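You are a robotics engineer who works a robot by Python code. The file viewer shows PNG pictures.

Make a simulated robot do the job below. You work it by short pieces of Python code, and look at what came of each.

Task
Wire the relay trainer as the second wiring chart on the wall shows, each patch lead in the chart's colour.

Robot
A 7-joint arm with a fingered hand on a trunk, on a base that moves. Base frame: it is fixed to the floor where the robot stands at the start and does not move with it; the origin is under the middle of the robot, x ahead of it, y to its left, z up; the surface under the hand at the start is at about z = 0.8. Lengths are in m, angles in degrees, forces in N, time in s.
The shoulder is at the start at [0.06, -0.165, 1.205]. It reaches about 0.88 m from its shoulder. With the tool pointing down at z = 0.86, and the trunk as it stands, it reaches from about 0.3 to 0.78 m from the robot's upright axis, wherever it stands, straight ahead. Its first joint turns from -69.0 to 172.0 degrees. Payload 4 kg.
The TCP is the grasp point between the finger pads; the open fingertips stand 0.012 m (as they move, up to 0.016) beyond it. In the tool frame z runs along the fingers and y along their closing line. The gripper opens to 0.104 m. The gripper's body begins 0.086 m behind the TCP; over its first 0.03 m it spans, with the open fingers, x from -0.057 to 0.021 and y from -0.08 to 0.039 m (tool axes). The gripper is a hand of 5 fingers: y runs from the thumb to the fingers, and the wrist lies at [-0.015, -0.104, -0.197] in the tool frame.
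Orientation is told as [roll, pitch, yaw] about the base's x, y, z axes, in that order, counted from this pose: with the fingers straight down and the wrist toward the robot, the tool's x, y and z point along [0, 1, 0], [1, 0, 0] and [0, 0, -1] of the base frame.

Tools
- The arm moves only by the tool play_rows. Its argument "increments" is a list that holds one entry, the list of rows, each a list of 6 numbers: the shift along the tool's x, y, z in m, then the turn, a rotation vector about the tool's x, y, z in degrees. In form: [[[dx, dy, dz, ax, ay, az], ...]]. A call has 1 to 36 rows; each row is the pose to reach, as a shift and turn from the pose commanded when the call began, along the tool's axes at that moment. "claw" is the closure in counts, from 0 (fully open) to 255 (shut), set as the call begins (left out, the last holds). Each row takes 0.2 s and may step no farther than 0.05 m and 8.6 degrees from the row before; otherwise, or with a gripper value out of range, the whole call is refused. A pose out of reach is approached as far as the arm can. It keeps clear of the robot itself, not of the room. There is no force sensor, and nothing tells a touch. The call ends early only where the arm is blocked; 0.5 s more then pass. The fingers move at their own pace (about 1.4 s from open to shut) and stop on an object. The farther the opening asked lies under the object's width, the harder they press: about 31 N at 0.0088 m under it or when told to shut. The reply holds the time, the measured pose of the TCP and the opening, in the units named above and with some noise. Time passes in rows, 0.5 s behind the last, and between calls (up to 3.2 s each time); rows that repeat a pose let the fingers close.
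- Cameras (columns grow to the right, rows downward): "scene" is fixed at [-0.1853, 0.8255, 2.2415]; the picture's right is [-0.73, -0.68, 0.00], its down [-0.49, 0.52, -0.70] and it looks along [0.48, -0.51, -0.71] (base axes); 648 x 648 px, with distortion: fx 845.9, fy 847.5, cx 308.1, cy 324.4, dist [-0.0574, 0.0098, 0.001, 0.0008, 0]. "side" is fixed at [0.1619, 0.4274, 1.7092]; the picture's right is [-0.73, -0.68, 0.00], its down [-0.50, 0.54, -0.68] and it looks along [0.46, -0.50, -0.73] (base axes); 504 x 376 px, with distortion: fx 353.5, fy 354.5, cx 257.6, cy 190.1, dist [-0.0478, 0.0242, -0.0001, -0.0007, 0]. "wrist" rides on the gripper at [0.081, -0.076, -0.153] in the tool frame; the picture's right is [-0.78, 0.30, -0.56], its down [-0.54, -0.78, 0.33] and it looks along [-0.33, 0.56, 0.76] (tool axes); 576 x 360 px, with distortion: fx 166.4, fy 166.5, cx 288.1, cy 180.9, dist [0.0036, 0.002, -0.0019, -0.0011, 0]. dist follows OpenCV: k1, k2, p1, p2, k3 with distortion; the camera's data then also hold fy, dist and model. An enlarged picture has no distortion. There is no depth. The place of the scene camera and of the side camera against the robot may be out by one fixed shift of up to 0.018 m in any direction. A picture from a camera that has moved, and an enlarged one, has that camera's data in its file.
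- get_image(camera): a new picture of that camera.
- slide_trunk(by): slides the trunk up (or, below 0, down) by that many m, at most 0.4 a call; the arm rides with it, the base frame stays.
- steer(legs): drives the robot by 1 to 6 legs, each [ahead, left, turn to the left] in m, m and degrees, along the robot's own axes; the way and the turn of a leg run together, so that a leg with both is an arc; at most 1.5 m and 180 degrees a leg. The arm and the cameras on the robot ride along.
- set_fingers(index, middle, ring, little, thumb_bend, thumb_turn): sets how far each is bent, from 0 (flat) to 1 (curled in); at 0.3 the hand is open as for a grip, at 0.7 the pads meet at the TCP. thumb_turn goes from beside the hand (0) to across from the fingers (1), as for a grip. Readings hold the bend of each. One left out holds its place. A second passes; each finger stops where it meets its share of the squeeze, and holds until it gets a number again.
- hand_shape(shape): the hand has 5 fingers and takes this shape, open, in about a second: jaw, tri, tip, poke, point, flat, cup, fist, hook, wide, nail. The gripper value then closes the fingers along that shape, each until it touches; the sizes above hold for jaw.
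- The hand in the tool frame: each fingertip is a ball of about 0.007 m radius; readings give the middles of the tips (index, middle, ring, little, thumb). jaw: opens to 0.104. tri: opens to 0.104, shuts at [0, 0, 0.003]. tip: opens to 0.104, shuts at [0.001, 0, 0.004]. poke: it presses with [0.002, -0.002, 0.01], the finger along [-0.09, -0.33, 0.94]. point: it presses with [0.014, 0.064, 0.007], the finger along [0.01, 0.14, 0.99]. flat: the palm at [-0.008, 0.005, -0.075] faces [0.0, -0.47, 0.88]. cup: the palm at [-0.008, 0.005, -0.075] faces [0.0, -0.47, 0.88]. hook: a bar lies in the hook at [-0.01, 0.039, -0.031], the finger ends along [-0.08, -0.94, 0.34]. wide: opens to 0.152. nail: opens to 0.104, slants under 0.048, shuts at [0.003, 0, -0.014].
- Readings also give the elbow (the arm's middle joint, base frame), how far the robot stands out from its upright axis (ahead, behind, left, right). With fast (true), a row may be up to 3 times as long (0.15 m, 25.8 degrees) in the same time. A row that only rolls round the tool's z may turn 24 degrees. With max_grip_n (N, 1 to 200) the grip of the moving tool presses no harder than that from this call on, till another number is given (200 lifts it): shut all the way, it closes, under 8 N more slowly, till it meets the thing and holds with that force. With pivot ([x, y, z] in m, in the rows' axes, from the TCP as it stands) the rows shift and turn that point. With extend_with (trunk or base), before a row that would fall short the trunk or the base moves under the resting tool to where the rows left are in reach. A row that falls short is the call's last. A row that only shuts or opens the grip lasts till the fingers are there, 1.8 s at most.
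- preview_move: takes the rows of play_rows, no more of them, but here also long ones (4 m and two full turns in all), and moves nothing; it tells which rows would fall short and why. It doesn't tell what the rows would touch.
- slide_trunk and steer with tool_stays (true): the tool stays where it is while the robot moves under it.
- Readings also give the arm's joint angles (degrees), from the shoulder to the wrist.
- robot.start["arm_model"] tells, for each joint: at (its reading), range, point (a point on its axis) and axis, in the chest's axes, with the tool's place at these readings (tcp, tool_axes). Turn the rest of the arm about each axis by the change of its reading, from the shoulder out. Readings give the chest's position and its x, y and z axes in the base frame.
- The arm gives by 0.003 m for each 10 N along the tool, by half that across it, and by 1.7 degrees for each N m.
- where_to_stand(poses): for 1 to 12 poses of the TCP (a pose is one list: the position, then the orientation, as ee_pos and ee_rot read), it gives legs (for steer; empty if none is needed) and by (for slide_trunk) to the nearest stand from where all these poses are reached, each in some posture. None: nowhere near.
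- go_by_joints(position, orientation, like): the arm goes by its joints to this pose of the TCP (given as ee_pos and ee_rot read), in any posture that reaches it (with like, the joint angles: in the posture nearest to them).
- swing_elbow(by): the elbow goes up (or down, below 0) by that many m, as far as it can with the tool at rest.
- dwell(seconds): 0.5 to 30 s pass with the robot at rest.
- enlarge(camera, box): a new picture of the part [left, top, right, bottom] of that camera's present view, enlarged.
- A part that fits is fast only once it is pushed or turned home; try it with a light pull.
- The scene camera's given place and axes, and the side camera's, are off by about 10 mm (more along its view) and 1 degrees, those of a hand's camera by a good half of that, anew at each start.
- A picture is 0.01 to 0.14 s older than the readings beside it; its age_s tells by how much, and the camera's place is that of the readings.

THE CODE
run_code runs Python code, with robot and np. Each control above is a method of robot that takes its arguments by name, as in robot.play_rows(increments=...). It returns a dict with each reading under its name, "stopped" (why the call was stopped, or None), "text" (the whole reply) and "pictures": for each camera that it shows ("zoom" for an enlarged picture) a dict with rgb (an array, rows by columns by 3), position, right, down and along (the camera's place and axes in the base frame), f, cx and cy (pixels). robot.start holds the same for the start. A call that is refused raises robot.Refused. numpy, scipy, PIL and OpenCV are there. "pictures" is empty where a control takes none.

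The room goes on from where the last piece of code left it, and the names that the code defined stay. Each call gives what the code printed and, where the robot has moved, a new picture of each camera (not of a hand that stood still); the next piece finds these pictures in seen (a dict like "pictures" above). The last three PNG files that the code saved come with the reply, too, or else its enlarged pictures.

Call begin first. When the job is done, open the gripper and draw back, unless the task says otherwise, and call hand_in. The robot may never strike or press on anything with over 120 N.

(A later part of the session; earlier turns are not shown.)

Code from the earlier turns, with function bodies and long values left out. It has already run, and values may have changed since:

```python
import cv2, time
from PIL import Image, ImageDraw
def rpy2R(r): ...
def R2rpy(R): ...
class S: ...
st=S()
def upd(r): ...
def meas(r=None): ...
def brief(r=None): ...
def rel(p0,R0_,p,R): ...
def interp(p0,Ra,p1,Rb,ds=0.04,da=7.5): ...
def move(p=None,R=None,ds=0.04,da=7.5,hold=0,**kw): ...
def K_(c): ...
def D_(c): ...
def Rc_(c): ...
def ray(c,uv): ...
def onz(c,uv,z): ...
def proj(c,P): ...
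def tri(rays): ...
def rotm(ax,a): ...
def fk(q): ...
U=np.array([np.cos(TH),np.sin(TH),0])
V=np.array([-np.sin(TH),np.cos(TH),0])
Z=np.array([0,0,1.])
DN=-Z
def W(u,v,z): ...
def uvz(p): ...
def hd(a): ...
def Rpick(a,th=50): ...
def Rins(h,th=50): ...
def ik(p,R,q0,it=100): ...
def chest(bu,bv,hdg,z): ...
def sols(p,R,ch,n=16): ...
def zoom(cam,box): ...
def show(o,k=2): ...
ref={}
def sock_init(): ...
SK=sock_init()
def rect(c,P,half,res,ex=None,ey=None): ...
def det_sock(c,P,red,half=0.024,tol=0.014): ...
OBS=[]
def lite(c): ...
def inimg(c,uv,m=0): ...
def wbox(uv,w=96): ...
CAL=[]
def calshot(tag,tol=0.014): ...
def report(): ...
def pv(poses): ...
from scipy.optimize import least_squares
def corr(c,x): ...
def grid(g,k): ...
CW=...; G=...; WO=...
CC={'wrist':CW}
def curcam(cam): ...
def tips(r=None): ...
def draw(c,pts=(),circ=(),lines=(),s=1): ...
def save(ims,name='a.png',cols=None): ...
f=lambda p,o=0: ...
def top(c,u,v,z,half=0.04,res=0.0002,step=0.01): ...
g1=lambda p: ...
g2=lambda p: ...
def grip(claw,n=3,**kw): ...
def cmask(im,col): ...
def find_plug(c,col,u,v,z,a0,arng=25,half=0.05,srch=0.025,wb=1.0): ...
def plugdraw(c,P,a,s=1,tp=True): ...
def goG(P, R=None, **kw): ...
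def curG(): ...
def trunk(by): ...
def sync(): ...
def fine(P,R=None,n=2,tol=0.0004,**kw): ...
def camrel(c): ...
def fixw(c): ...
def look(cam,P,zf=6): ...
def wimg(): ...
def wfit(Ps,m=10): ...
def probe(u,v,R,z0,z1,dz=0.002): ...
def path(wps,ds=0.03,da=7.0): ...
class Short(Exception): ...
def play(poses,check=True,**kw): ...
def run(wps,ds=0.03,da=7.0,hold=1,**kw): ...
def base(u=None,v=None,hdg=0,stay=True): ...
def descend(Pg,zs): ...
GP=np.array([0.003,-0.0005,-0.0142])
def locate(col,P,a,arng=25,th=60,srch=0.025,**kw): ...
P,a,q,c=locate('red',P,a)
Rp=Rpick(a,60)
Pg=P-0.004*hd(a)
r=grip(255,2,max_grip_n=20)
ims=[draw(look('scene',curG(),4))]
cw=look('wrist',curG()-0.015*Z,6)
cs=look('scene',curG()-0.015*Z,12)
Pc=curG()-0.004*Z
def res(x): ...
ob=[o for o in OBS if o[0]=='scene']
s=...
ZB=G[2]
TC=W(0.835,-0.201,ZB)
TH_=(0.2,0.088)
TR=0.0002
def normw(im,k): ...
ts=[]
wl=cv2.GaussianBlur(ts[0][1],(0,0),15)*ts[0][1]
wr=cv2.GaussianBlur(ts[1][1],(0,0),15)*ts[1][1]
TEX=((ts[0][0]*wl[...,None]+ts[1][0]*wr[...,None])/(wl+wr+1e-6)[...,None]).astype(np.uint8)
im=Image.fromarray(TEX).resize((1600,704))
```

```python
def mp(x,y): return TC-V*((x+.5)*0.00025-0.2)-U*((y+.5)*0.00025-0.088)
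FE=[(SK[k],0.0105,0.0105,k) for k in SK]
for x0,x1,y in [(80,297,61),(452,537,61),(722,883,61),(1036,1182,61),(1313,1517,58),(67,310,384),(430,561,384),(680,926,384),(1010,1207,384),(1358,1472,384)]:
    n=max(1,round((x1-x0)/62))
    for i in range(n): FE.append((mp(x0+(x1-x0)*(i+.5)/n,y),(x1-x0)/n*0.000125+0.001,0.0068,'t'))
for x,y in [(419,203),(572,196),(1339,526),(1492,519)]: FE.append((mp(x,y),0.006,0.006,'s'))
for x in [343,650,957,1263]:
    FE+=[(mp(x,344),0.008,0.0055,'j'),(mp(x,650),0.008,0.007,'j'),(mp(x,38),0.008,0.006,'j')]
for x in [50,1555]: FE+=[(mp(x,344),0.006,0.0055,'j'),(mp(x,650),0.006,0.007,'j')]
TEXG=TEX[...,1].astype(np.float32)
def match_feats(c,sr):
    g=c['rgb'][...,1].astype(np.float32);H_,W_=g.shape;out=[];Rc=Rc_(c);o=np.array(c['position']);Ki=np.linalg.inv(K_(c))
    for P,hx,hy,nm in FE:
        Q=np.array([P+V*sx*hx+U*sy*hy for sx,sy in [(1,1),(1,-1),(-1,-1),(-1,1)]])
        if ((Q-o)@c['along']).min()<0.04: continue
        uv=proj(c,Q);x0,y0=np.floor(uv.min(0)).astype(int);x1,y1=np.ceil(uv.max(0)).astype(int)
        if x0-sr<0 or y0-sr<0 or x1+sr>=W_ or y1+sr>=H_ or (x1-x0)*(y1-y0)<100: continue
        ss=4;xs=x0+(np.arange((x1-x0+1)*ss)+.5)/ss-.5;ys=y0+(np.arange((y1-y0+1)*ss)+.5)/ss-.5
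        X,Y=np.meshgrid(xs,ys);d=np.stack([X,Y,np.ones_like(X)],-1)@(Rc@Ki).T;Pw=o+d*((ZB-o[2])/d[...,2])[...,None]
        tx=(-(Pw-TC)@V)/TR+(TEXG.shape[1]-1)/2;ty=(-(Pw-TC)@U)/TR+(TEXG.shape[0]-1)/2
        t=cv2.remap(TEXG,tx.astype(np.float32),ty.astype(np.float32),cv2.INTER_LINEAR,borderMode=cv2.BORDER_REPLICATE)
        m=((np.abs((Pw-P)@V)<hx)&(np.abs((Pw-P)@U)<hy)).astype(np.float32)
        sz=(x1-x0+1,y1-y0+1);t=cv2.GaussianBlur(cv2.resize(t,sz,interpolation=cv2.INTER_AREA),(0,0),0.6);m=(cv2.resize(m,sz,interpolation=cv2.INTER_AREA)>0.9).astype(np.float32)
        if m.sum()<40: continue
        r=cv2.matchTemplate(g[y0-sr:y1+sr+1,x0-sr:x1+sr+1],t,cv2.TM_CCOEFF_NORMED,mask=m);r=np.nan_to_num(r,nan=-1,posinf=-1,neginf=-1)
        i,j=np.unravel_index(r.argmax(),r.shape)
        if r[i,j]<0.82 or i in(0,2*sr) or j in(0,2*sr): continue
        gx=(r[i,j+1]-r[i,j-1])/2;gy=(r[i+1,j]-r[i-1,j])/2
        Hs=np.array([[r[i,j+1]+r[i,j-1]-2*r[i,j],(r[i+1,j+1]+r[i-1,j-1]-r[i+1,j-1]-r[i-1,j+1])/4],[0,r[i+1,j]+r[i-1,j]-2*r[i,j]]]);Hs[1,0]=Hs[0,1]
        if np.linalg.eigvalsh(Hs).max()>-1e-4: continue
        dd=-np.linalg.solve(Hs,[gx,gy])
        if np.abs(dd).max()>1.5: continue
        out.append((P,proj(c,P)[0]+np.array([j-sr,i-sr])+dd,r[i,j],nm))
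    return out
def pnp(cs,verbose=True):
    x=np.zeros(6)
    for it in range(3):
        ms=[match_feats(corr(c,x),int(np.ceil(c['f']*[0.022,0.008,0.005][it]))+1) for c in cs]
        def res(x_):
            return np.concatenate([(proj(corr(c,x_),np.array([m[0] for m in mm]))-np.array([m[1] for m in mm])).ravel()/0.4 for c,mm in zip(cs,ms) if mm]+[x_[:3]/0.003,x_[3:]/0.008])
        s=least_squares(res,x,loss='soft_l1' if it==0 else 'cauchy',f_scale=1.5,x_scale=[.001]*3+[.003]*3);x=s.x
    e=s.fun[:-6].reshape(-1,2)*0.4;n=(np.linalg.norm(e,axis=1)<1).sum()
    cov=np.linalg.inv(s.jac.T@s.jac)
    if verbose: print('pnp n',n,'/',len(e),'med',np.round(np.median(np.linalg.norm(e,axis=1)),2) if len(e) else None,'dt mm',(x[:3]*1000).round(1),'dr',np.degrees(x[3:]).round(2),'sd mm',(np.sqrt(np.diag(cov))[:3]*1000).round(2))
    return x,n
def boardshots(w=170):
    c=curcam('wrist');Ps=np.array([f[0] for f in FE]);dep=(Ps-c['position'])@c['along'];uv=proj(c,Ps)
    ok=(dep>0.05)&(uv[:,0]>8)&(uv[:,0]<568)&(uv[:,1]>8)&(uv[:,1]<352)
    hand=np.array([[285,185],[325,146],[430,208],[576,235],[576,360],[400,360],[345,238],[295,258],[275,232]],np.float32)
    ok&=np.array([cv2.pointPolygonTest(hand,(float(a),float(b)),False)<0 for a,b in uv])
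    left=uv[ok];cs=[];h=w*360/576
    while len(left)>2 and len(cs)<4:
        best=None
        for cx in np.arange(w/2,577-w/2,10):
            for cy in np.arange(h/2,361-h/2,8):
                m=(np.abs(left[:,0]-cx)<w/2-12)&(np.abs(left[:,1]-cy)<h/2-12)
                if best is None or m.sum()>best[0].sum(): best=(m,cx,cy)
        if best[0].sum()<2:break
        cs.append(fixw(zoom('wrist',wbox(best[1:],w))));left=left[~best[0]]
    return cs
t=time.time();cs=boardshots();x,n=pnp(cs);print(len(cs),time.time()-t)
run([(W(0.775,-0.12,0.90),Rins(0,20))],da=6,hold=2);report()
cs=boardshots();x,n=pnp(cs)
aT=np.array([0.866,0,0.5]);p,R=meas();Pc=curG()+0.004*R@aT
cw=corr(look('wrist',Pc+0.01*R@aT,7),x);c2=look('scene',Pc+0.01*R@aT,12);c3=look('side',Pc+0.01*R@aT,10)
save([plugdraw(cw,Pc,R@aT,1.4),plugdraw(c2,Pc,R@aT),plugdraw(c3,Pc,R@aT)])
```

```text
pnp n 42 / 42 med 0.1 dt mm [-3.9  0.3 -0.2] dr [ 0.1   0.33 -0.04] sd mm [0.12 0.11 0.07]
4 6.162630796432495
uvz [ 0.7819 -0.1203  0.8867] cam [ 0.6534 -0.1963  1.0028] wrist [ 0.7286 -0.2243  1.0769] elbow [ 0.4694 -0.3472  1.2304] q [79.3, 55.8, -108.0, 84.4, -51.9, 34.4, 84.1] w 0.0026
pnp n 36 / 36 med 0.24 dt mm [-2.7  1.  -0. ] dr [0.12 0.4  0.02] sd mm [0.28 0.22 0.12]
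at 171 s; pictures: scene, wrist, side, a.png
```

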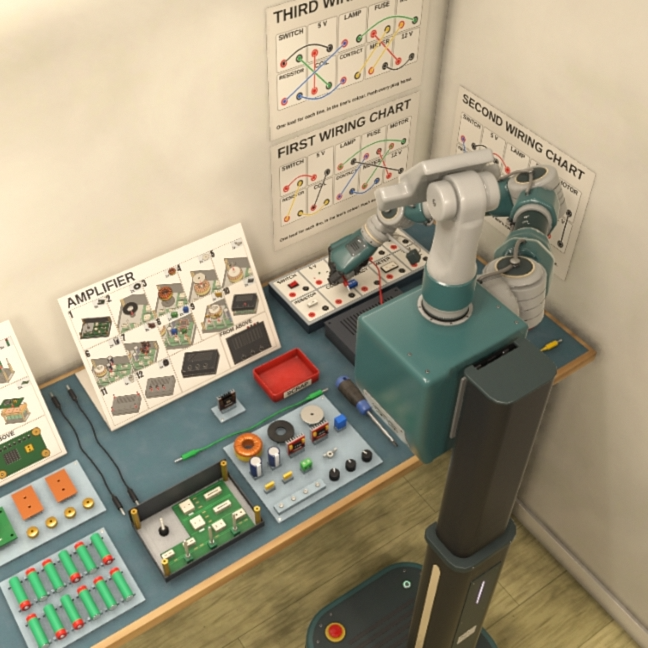

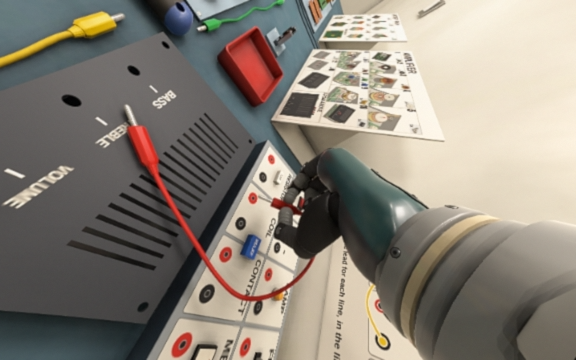

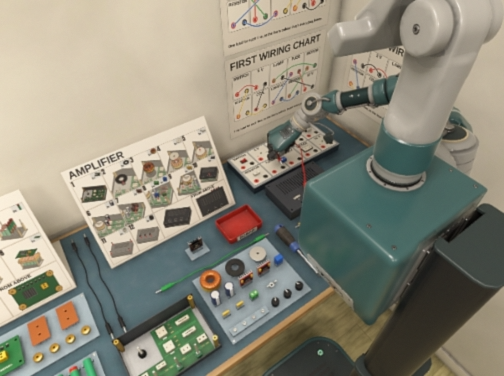

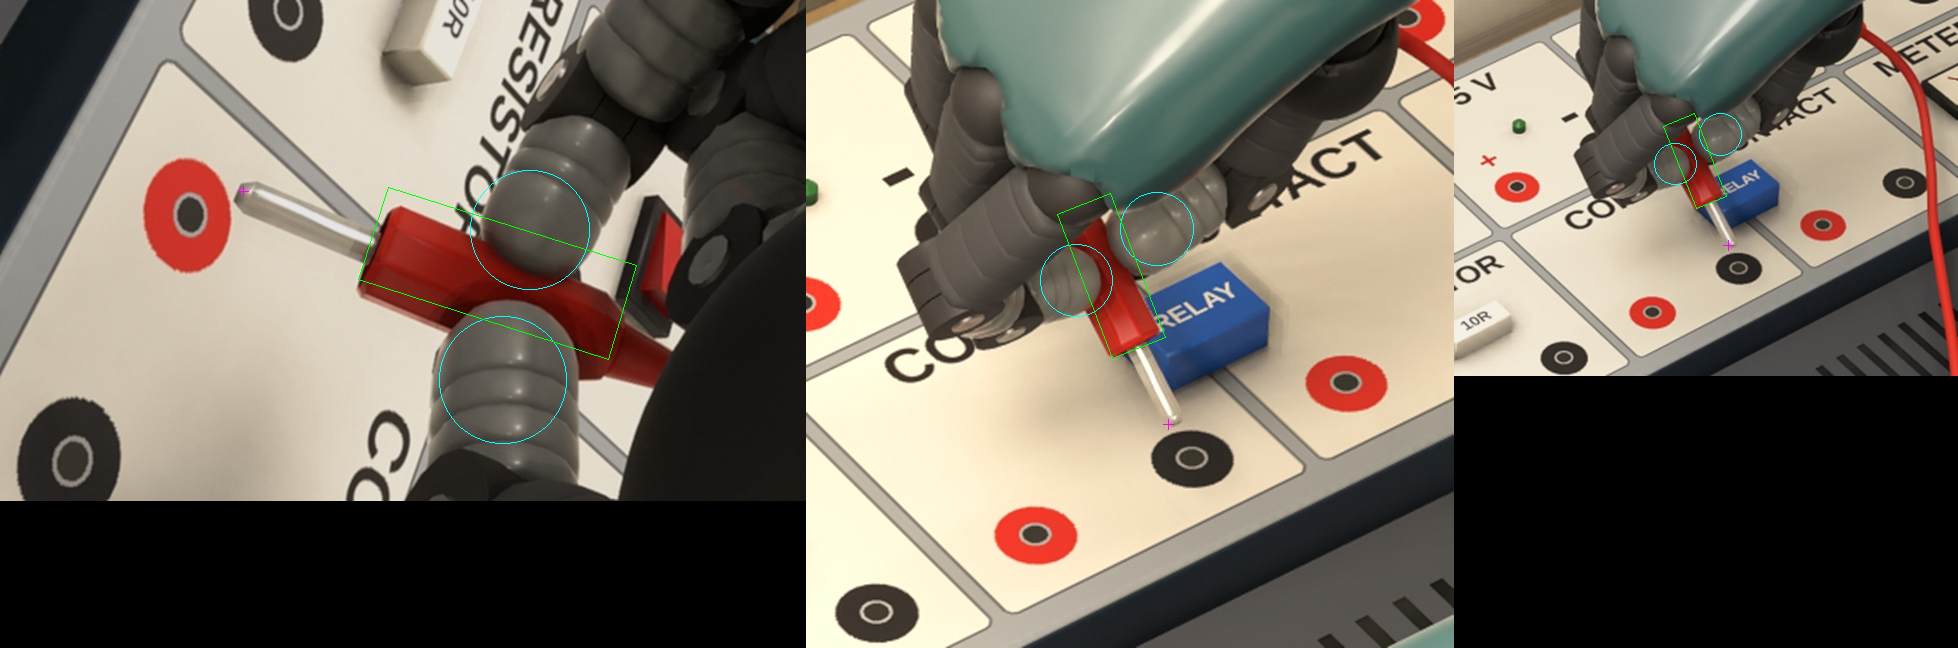

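```python
def tcp_from(x):
    p,R=meas();c=curcam('wrist');c2=corr(c,x);D=Rc_(c2)@Rc_(c).T
    return c2['position']+D@(p-c['position']),D@R
def fit_view(c,col,J,a,arng=20,srch=0.005,blen=0.008,dbg=None):
    # J: prior centre of the body's end face, a: prior axis
    o=np.array(c['position']);v=(J-o)/np.linalg.norm(J-o);av=a@v;k=np.sqrt(1-av*av);ex=(a-av*v)/k;ey=np.cross(v,ex)
    res=0.0001;im,Gd=rect(c,J,0.028,res,ex,ey);f=cv2.GaussianBlur(im.astype(np.float32),(0,0),1.2)
    mb=cmask(f,col).astype(np.float32);g=np.log(f[...,1]+20);gx=cv2.Sobel(g,cv2.CV_32F,1,0)/8;gy=cv2.Sobel(g,cv2.CV_32F,0,1)/8
    n=401;gg=(np.arange(n)-n//2)*res;X,Y=np.meshgrid(gg,gg);ok=np.linalg.norm(Gd-J,axis=2)<srch;best=(-1e9,)
    e=0.004*abs(av)
    def score(ph):
        cs_,sn=np.cos(np.radians(ph)),np.sin(np.radians(ph));s=X*cs_+Y*sn;t=np.abs(-X*sn+Y*cs_)
        body=(s>-blen*k)&(s<e-0.0003)&(t<0.0053)&((t>0.002)|(s<-e));out=((s>-blen*k)&(s<0.003+e)&(t>0.0055)&(t<0.0075))|((s>e+0.0003)&(s<e+0.003)&(t<0.0075))
        S=cv2.filter2D(mb,-1,(body*1.-out).astype(np.float32))/body.sum()
        gt=np.tanh(np.abs(-gx*sn+gy*cs_)/0.02);gs=np.tanh(np.abs(gx*cs_+gy*sn)/0.02)
        ed=(s>e+0.001)&(s<0.0138*k)&(np.abs(t-0.002)<0.00012);ed2=(s>e+0.001)&(s<0.0138*k)&(np.abs(t-0.0028)<0.0002)
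        tp=(np.abs(s-0.016*k-0.001*abs(av))<0.00012)&(t<0.001)
        return S+0.6*cv2.filter2D((gt-0.5*gs).astype(np.float32),-1,(ed/ed.sum()-0.6*ed2/ed2.sum()).astype(np.float32))+0.15*cv2.filter2D(gs.astype(np.float32),-1,(tp/tp.sum()).astype(np.float32))
    for angs in [np.arange(-arng,arng+.1,2.),None]:
        if angs is None: angs=best[1]+np.arange(-1.5,1.6,0.5)
        for ph in angs:
            sc_=np.where(ok,score(ph),-1e9);i=np.unravel_index(sc_.argmax(),sc_.shape)
            if sc_[i]>best[0]: best=(sc_[i],ph,Gd[i])
    d=ex*np.cos(np.radians(best[1]))+ey*np.sin(np.radians(best[1]));Jv=best[2]
    nrm=np.cross(Jv-o,d);nrm/=np.linalg.norm(nrm)
    unit=lambda w:w/np.linalg.norm(w)
    return dict(q=best[0],n=nrm,J=(o,unit(Jv-o)),M=(o,unit(Jv+d*0.006*k-o)),d=d)
def fit_plug(cs,col,J,a):
    for it in range(2):
        fs=[fit_view(c,col,J,a,arng=[20,6][it],srch=[0.006,0.003][it]) for c in cs]
        N=np.array([f['n'] for f in fs]);a2=np.linalg.svd(np.r_[N,np.zeros((1,3))])[2][2];a=a2*np.sign(a2@a)
        M,e=tri([f['M'] for f in fs]);J=M-0.006*a
    print('fit q',[round(float(f['q']),2) for f in fs],'res mm',np.round(np.array(e)*1000,2),'ang res',np.degrees(N@a).round(1))
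    return J,a
def pdraw(c,J,a,s=1,extra=()):
    n=np.cross(a,J-c['position']);n/=np.linalg.norm(n)
    L=[(J+n*w,J+n*w+a*l) for w,l in [(.0055,-.012),(-.0055,-.012),(.002,.014),(-.002,.014)]]
    return draw(c,pts=[J+a*.016]+list(extra),lines=L,s=s)
def crop(im,c,P,s,w,h):
    x,y=(proj(c,P)[0]+.5)*s;return im.crop((int(x-w/2),int(y-h/2),int(x+w/2),int(y+h/2)))
t=time.time();p,R=tcp_from(x);a0=R@aT;J0=p+R@GP+0.019*a0
J,ax=fit_plug([cw,c2,c3],'red',J0,a0);JT=R.T@(J-p);aT=R.T@ax
print(time.time()-t,'JT',JT,'aT',aT,'theta',np.degrees(np.arctan2(aT[0],aT[2])),'yaw',np.degrees(np.arcsin(aT[1])),st.last['fingertips'][0],st.last['fingertips'][4])
save([crop(pdraw(c,J,ax,s),c,J,s,500,500) for c,s in [(cw,1.6),(c2,2),(c3,3.4)]])
```

```text
fit q [1.57, 1.52, 1.52] res mm [0.11 0.11 0.21] ang res [ 0.  -0.5  0.5]
22.97421383857727 JT [ 0.0174 -0.0003 -0.0036] aT [ 0.9578 -0.0238  0.2863] theta 73.35730434179965 yaw -1.363049492170159 [0.0043, 0.0065, -0.0125] [0.0028, -0.013, -0.0149]
at 171 s; pictures: a.png
```

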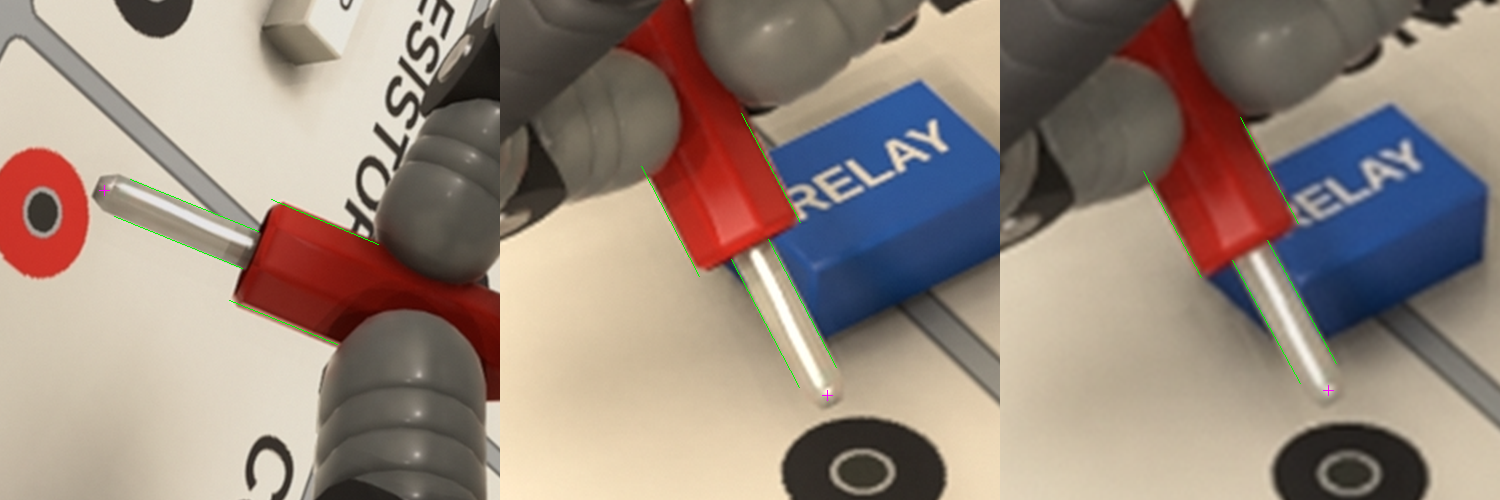

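```python
ims=[]
for i,(dt,F) in enumerate([(4,None),(4,None),(0,8),(4,None)]):
    if F: r=grip(255,3,max_grip_n=F)
    else: r=upd(robot.dwell(seconds=dt))
    print(r['t'],r['grip_width'],r['fingertips'][0],r['fingertips'][4])
    p,R=meas();c=look('wrist',p+R@JT,7);ims.append(pdraw(c,p+R@JT,R@aT,1.3))
save(ims,cols=2)
```

```text
174.8 0.0026 [0.0043, 0.0065, -0.0125] [0.0028, -0.013, -0.0149]
178.8 0.0026 [0.0043, 0.0065, -0.0125] [0.0028, -0.013, -0.0149]
179.9 0.0028 [0.0037, 0.0082, -0.0124] [0.0028, -0.013, -0.0149]
183.9 0.0028 [0.0037, 0.0082, -0.0124] [0.0028, -0.013, -0.0149]
at 184 s; pictures: scene, wrist, side, a.png
```

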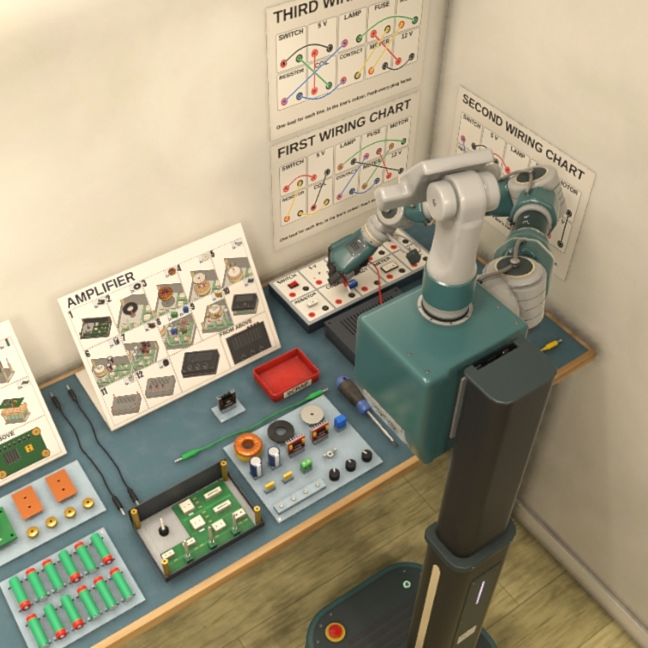

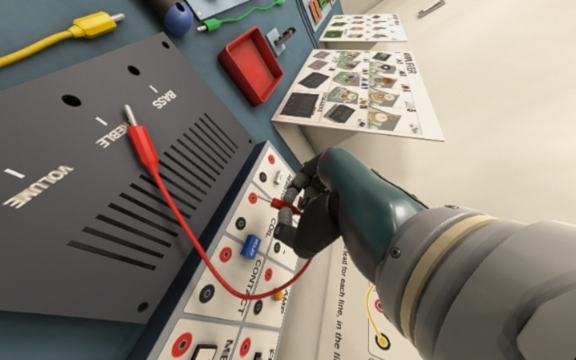

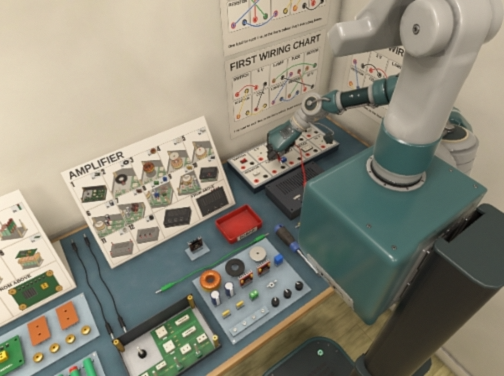

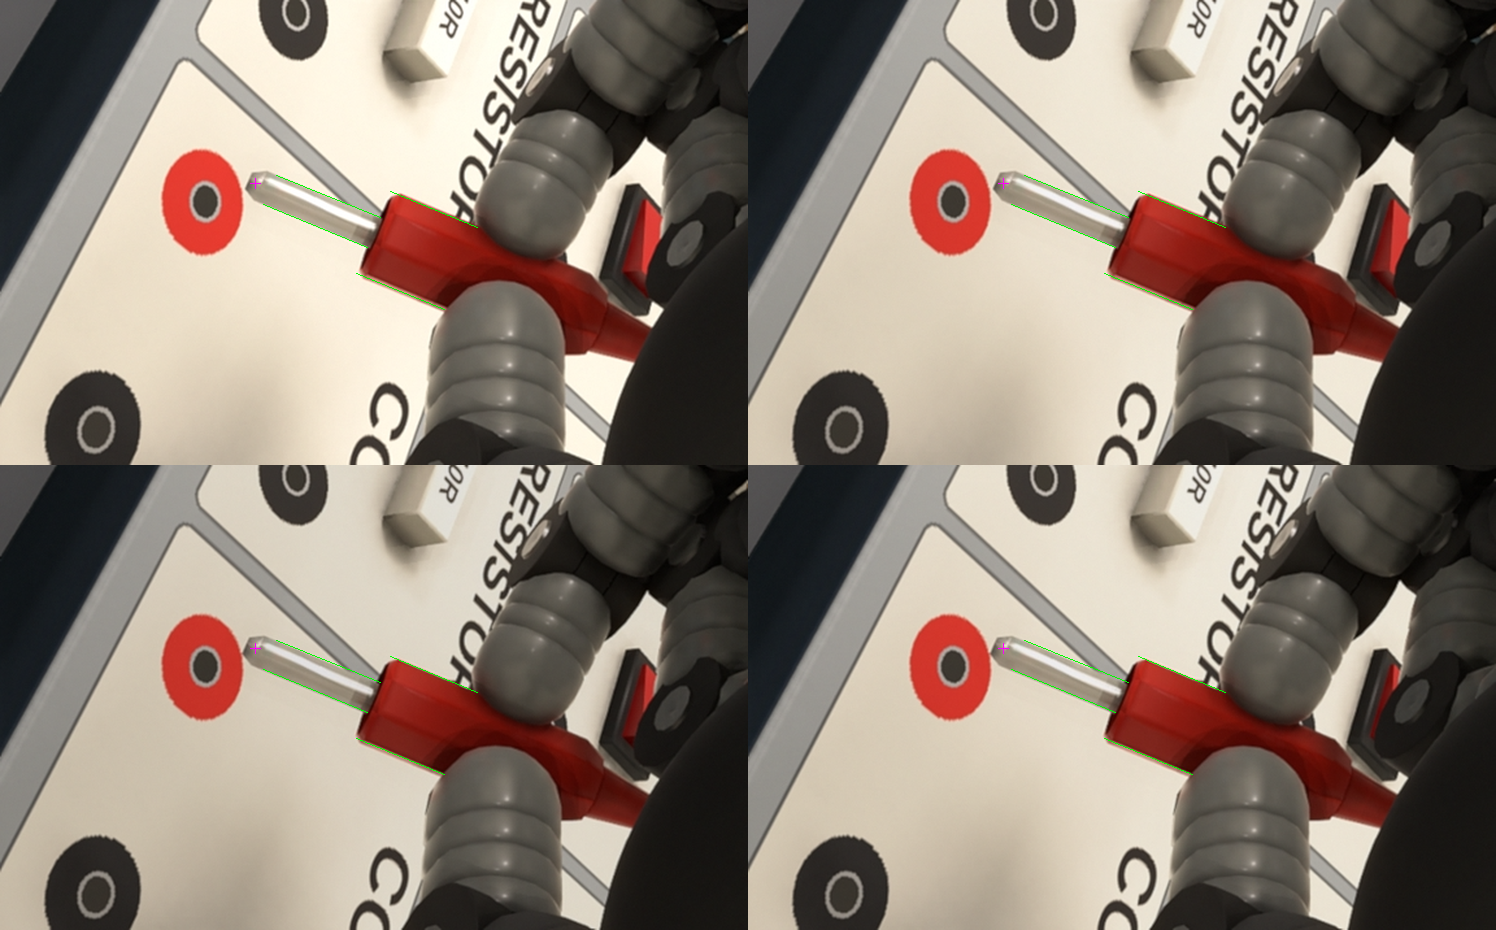

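```python
PL=0.0172
def fix(v=True):
    cs=boardshots();x,n=pnp(cs,v);p,R=tcp_from(x);st.x=x;st.fx=(p,R);return p,R
def tipT(): return JT+PL*aT
def tipW(): p,R=st.fx;return p+R@tipT()
def goT(P,R=None,**kw):
    R=st.R if R is None else R
    return run([(P-R@tipT()+R@GP,R)],**kw)
def servo(Pt,n=4,tol=0.0004):
    for i in range(n):
        fix(i==0);e=Pt-tipW();print(' servo err mm',(uvz(e)*1000).round(1),'tcp corr',(uvz(st.fx[0]-meas()[0])*1000).round(1))
        if np.linalg.norm(e[:2])<tol and abs(e[2])<0.001 or i==n-1: break
        move(st.p+e,hold=2)
    return e
def view(S_=None,s=1.4,zf=7):
    p,R=st.fx;c=corr(look('wrist',p+R@JT,zf),st.x);im=pdraw(c,p+R@JT,R@aT,s,extra=[] if S_ is None else [S_]);st.c=c;return im
grip(255,1,max_grip_n=12)
S0=SK['B4'];Ri=Rins(-10,58)
goT(S0+0.025*Z-0.02*U,Ri,da=6);goT(S0+0.006*Z,ds=0.01);report()
servo(S0+0.003*Z)
save([view(S0,2),draw(look('scene',S0,5))])
```

```text
uvz [ 0.871  -0.1845  0.8689] cam [ 0.6875 -0.2284  0.8811] wrist [ 0.6957 -0.2582  0.9859] elbow [ 0.4104 -0.3399  1.1127] q [39.6, 54.1, -63.5, 77.1, -45.6, 10.3, 37.5] w 0.0032
pnp n 39 / 40 med 0.15 dt mm [-3.6  0.9  0.6] dr [0.13 0.25 0.06] sd mm [0.08 0.07 0.04]
 servo err mm [-1.2  0.7 -0.8] tcp corr [ 0.9 -1.  -2.6]
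 servo err mm [-0.2 -0.6  0. ] tcp corr [ 2.1 -0.9 -2.6]
 servo err mm [-0.1 -0.2 -0.1] tcp corr [ 2.  -1.1 -2.4]
at 190 s; pictures: scene, wrist, side, a.png
```

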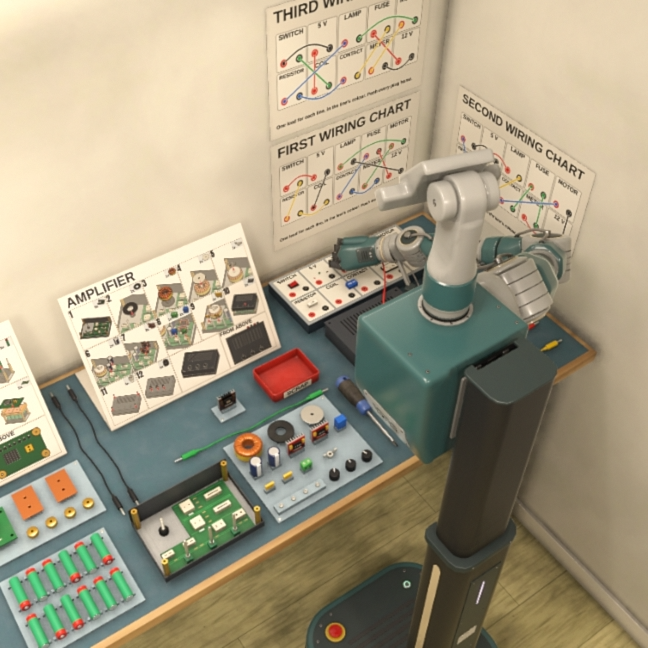

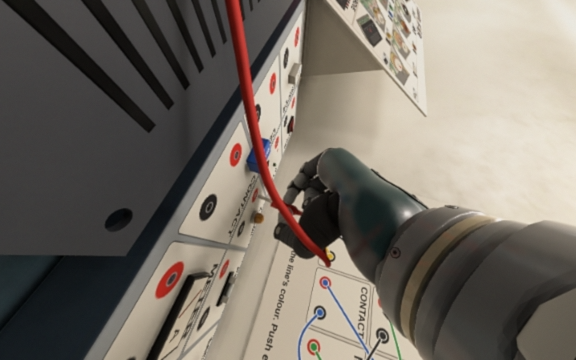

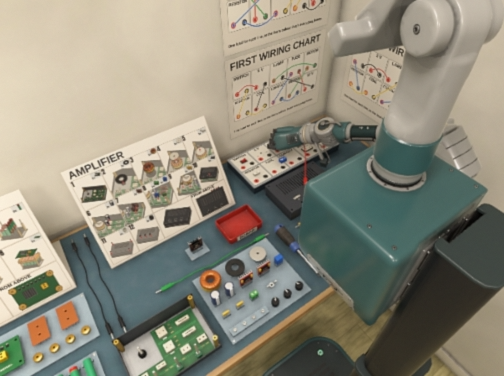

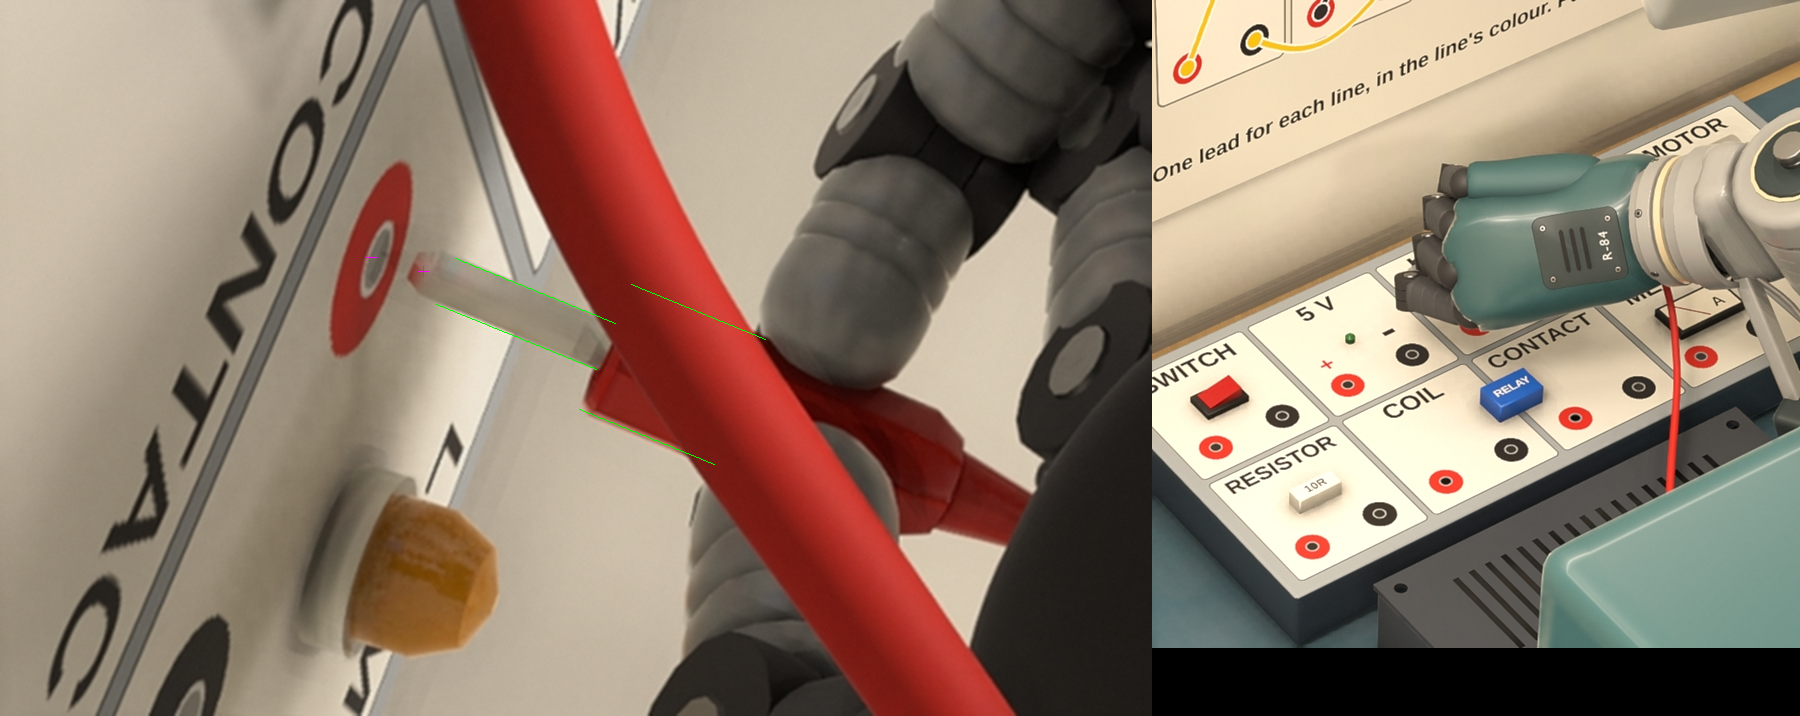

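```python
def stat(tag=''):
    fix(False);p,R=st.fx;print(tag,'tip-S mm',(uvz(tipW()-S0)*1000).round(1),'cmd-meas',(uvz(st.p-meas()[0])*1000).round(1),'w',st.last['grip_width'])
p,R=st.fx;aw=R@aT;lat=aw-aw[2]*Z;print('lat',uvz(lat))
stat('0');move(st.p-0.003*Z,hold=1);move(st.p+0.003*aw,hold=2);stat('1');ims=[view(S0)]
move(st.p+0.5*0.03*lat-0.0005*Z,hold=2);stat('2');ims.append(view(S0))
move(st.p+0.5*0.03*lat-0.0015*Z,hold=2);stat('3');ims.append(view(S0))
save(ims,cols=2)
```

```text
lat [-0.2611  0.0237  0.    ]
0 tip-S mm [0.1 0.2 3.1] cmd-meas [ 0.6 -1.2 -0.4] w 0.0032
1 tip-S mm [-1.3 -0.  -3.4] cmd-meas [-0.3 -0.3 -0.5] w 0.0032
2 tip-S mm [-5.7  0.1 -4.3] cmd-meas [ 1.3 -0.9  0.1] w 0.0032
3 tip-S mm [-9.1  0.1 -6. ] cmd-meas [ 1.6 -1.  -0.5] w 0.0026
at 194 s; pictures: scene, wrist, side, a.png
```

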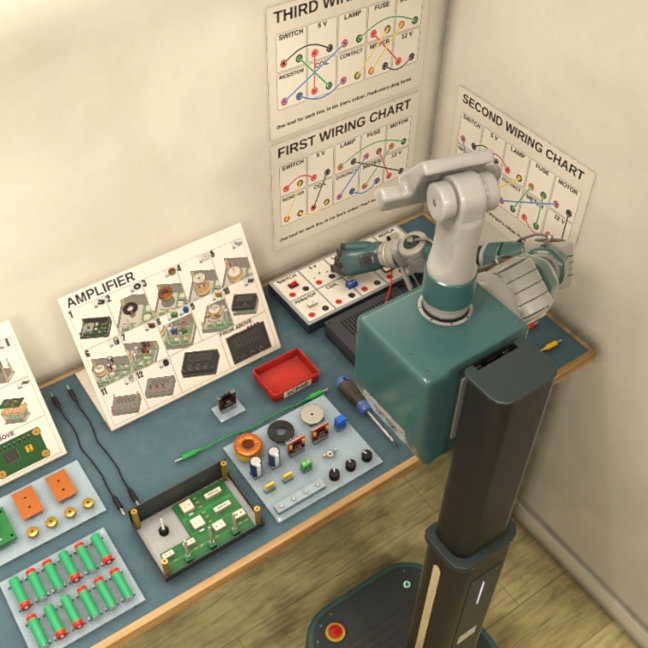

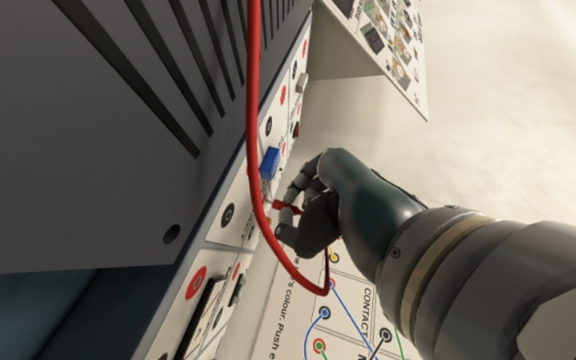

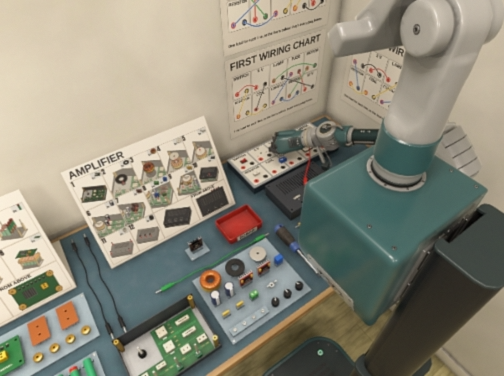

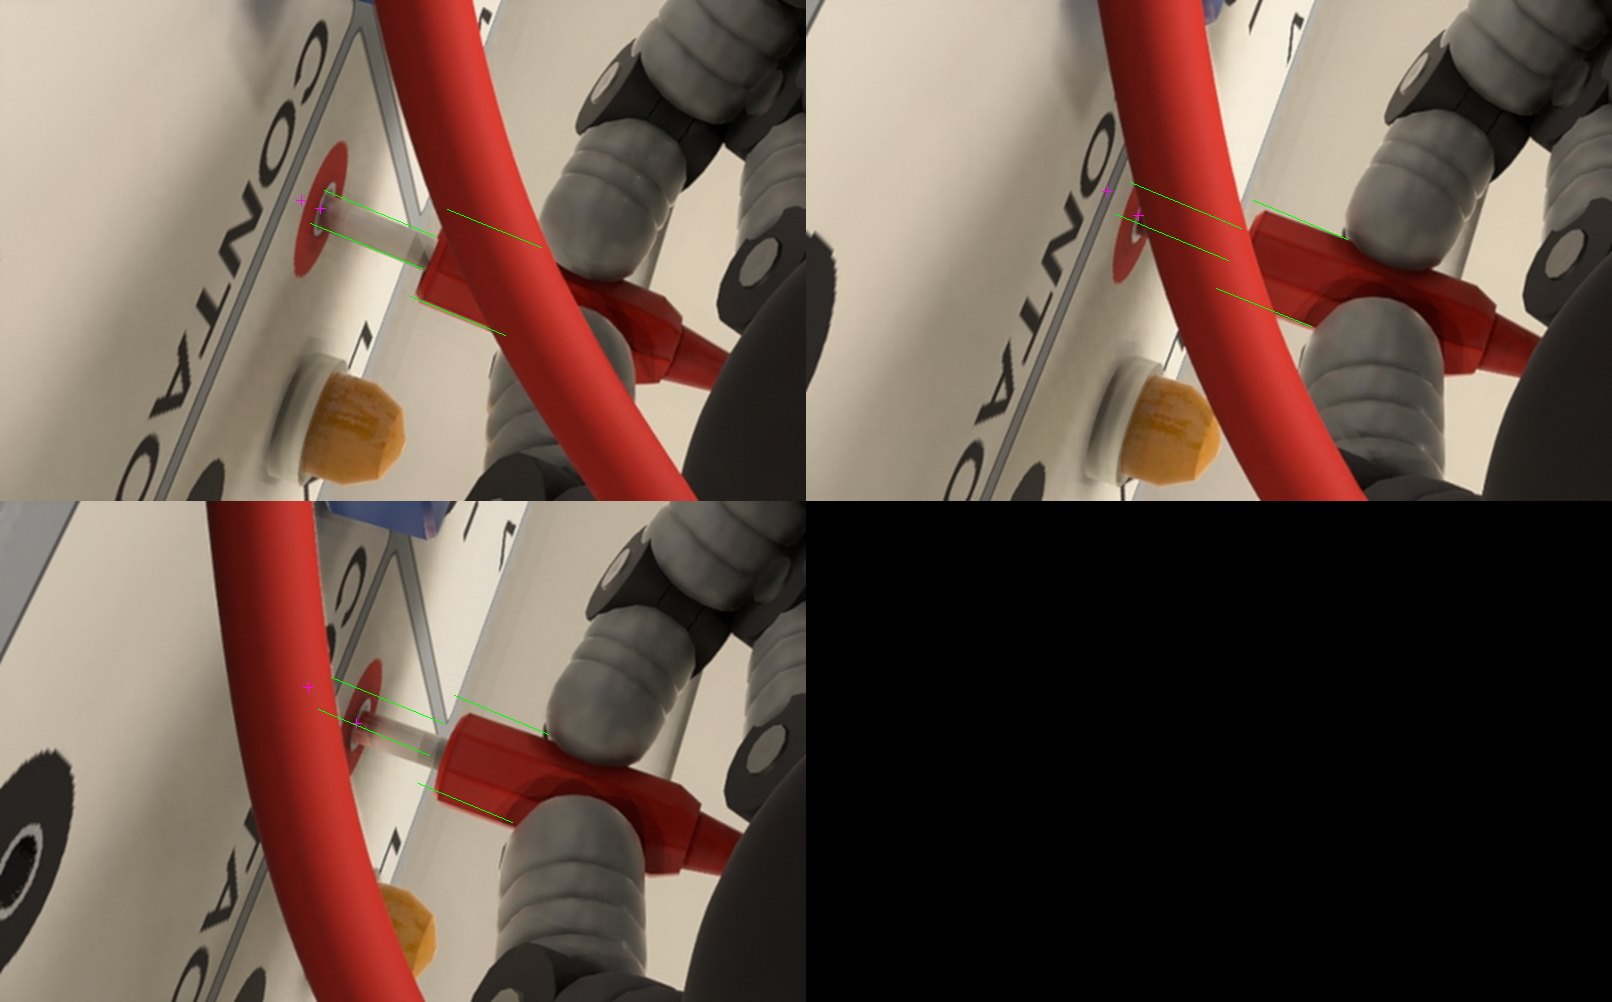

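```python
grip(255,1,max_grip_n=18);ims=[]
def sview(S_,s=1.1):
    c=corr(look('wrist',S_+0.016*Z,7),st.x);n=np.cross(Z,S_-c['position']);n/=np.linalg.norm(n)
    return draw(c,pts=[S_],lines=[(S_+n*w,S_+n*w+0.03*Z) for w in(.0055,-.0055)]+[(S_+n*.007+z*Z,S_+n*.009+z*Z) for z in [0,.005,.01,.03]],s=s)
for i,dz in enumerate([0.004,0.004,0.003,0.003]):
    move(st.p-dz*Z,ds=0.002,hold=1);stat(str(i));ims.append(sview(S0,1.4))
report();save(ims,cols=2)
```

```text
0 tip-S mm [-9.1  0.1 -8.4] cmd-meas [ 0.1  0.3 -1.1] w 0.0032
1 tip-S mm [ -9.5   0.5 -12.4] cmd-meas [-1.5 -1.  -0.8] w 0.0029
2 tip-S mm [ -9.4   0.8 -13.5] cmd-meas [ 0.7 -0.4 -4.3] w 0.0029
3 tip-S mm [ -9.3   0.6 -14.8] cmd-meas [-0.  -0.4 -5.4] w 0.0029
uvz [ 0.8609 -0.1835  0.8511] cam [ 0.6773 -0.2271  0.8626] wrist [ 0.6851 -0.2574  0.9673] elbow [ 0.4015 -0.3335  1.0963] q [34.4, 52.5, -58.3, 76.0, -44.5, 11.3, 32.9] w 0.0029
at 198 s; pictures: scene, wrist, side, a.png
```

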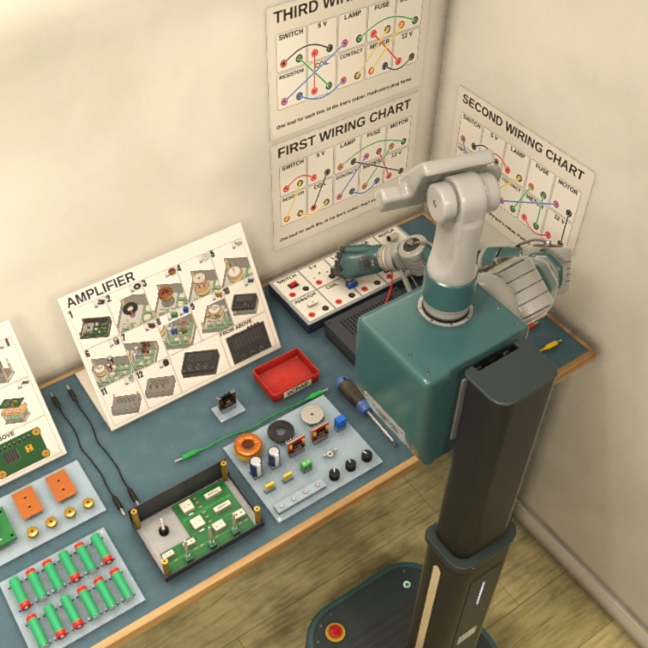

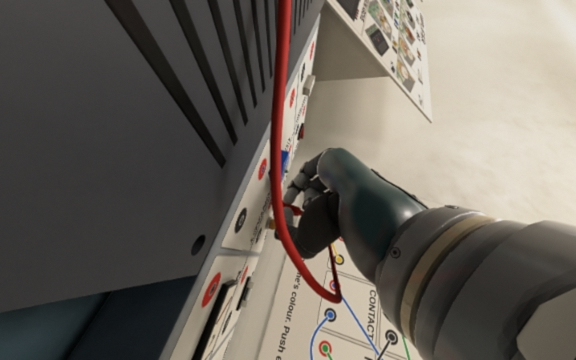

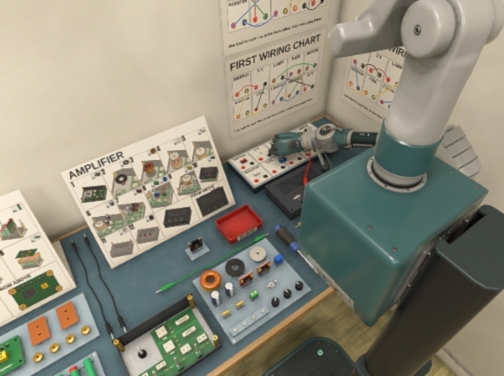

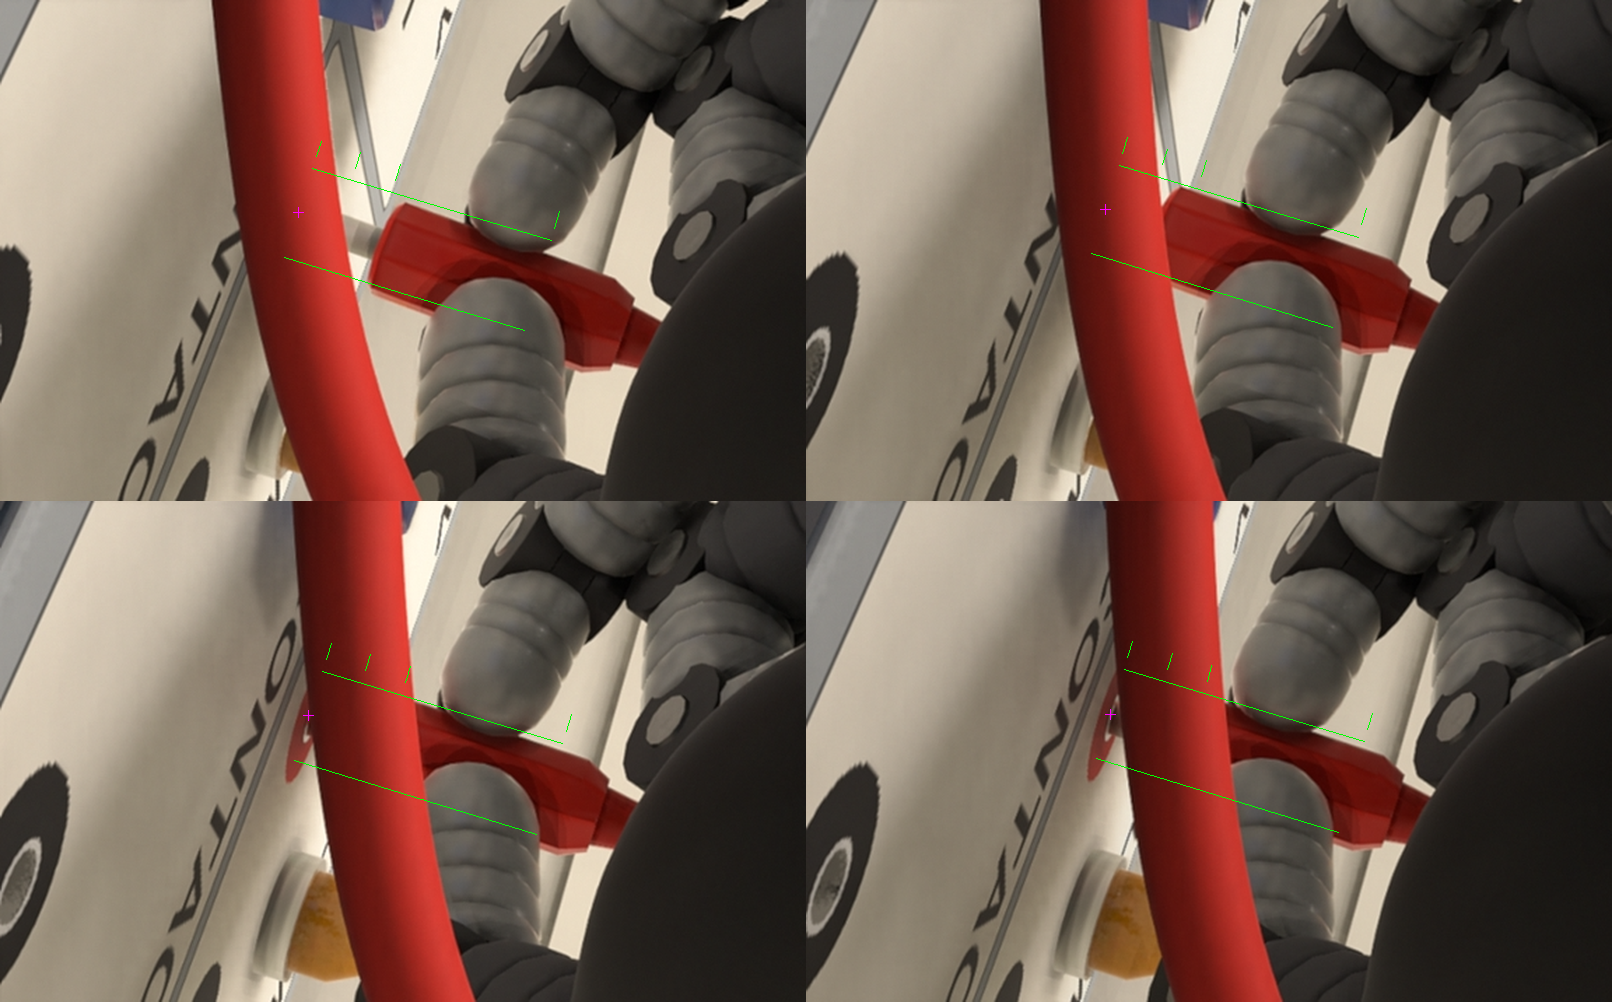

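```python
move(st.p+0.0045*Z,hold=1);stat('unl')
r=grip(205,4);print(r['grip_width']);stat('open');ims=[sview(S0,1.4)]
move(st.p-0.025*hd(-10)+0.004*Z,ds=0.006,hold=1);move(st.p-0.02*hd(-10)+0.02*Z+0.01*V,ds=0.008,hold=1)
fix();ims.append(sview(S0,1.4))
def fview(cam,S_,zf=12,s=1):
    c=look(cam,S_+0.018*Z,zf);n=np.cross(Z,S_-c['position']);n/=np.linalg.norm(n)
    return draw(c,pts=[S_],lines=[(S_+n*w,S_+n*w+0.03*Z) for w in(.0055,-.0055)]+[(S_+n*.007+z*Z,S_+n*.009+z*Z) for z in [0,.005,.01,.03]],s=s)
ims+=[fview('scene',S0),fview('side',S0,10,1.5)];save(ims,cols=2)
```

```text
unl tip-S mm [ -9.6   0.6 -14.7] cmd-meas [ 0.4 -0.4 -1.1] w 0.0024
0.0209
open tip-S mm [ -9.5  -1.  -15. ] cmd-meas [0.8 1.6 0.4] w 0.0209
pnp n 34 / 34 med 0.09 dt mm [-4.1  0.6  0.7] dr [0.04 0.27 0.15] sd mm [0.11 0.11 0.06]
at 204 s; pictures: scene, wrist, side, a.png
```

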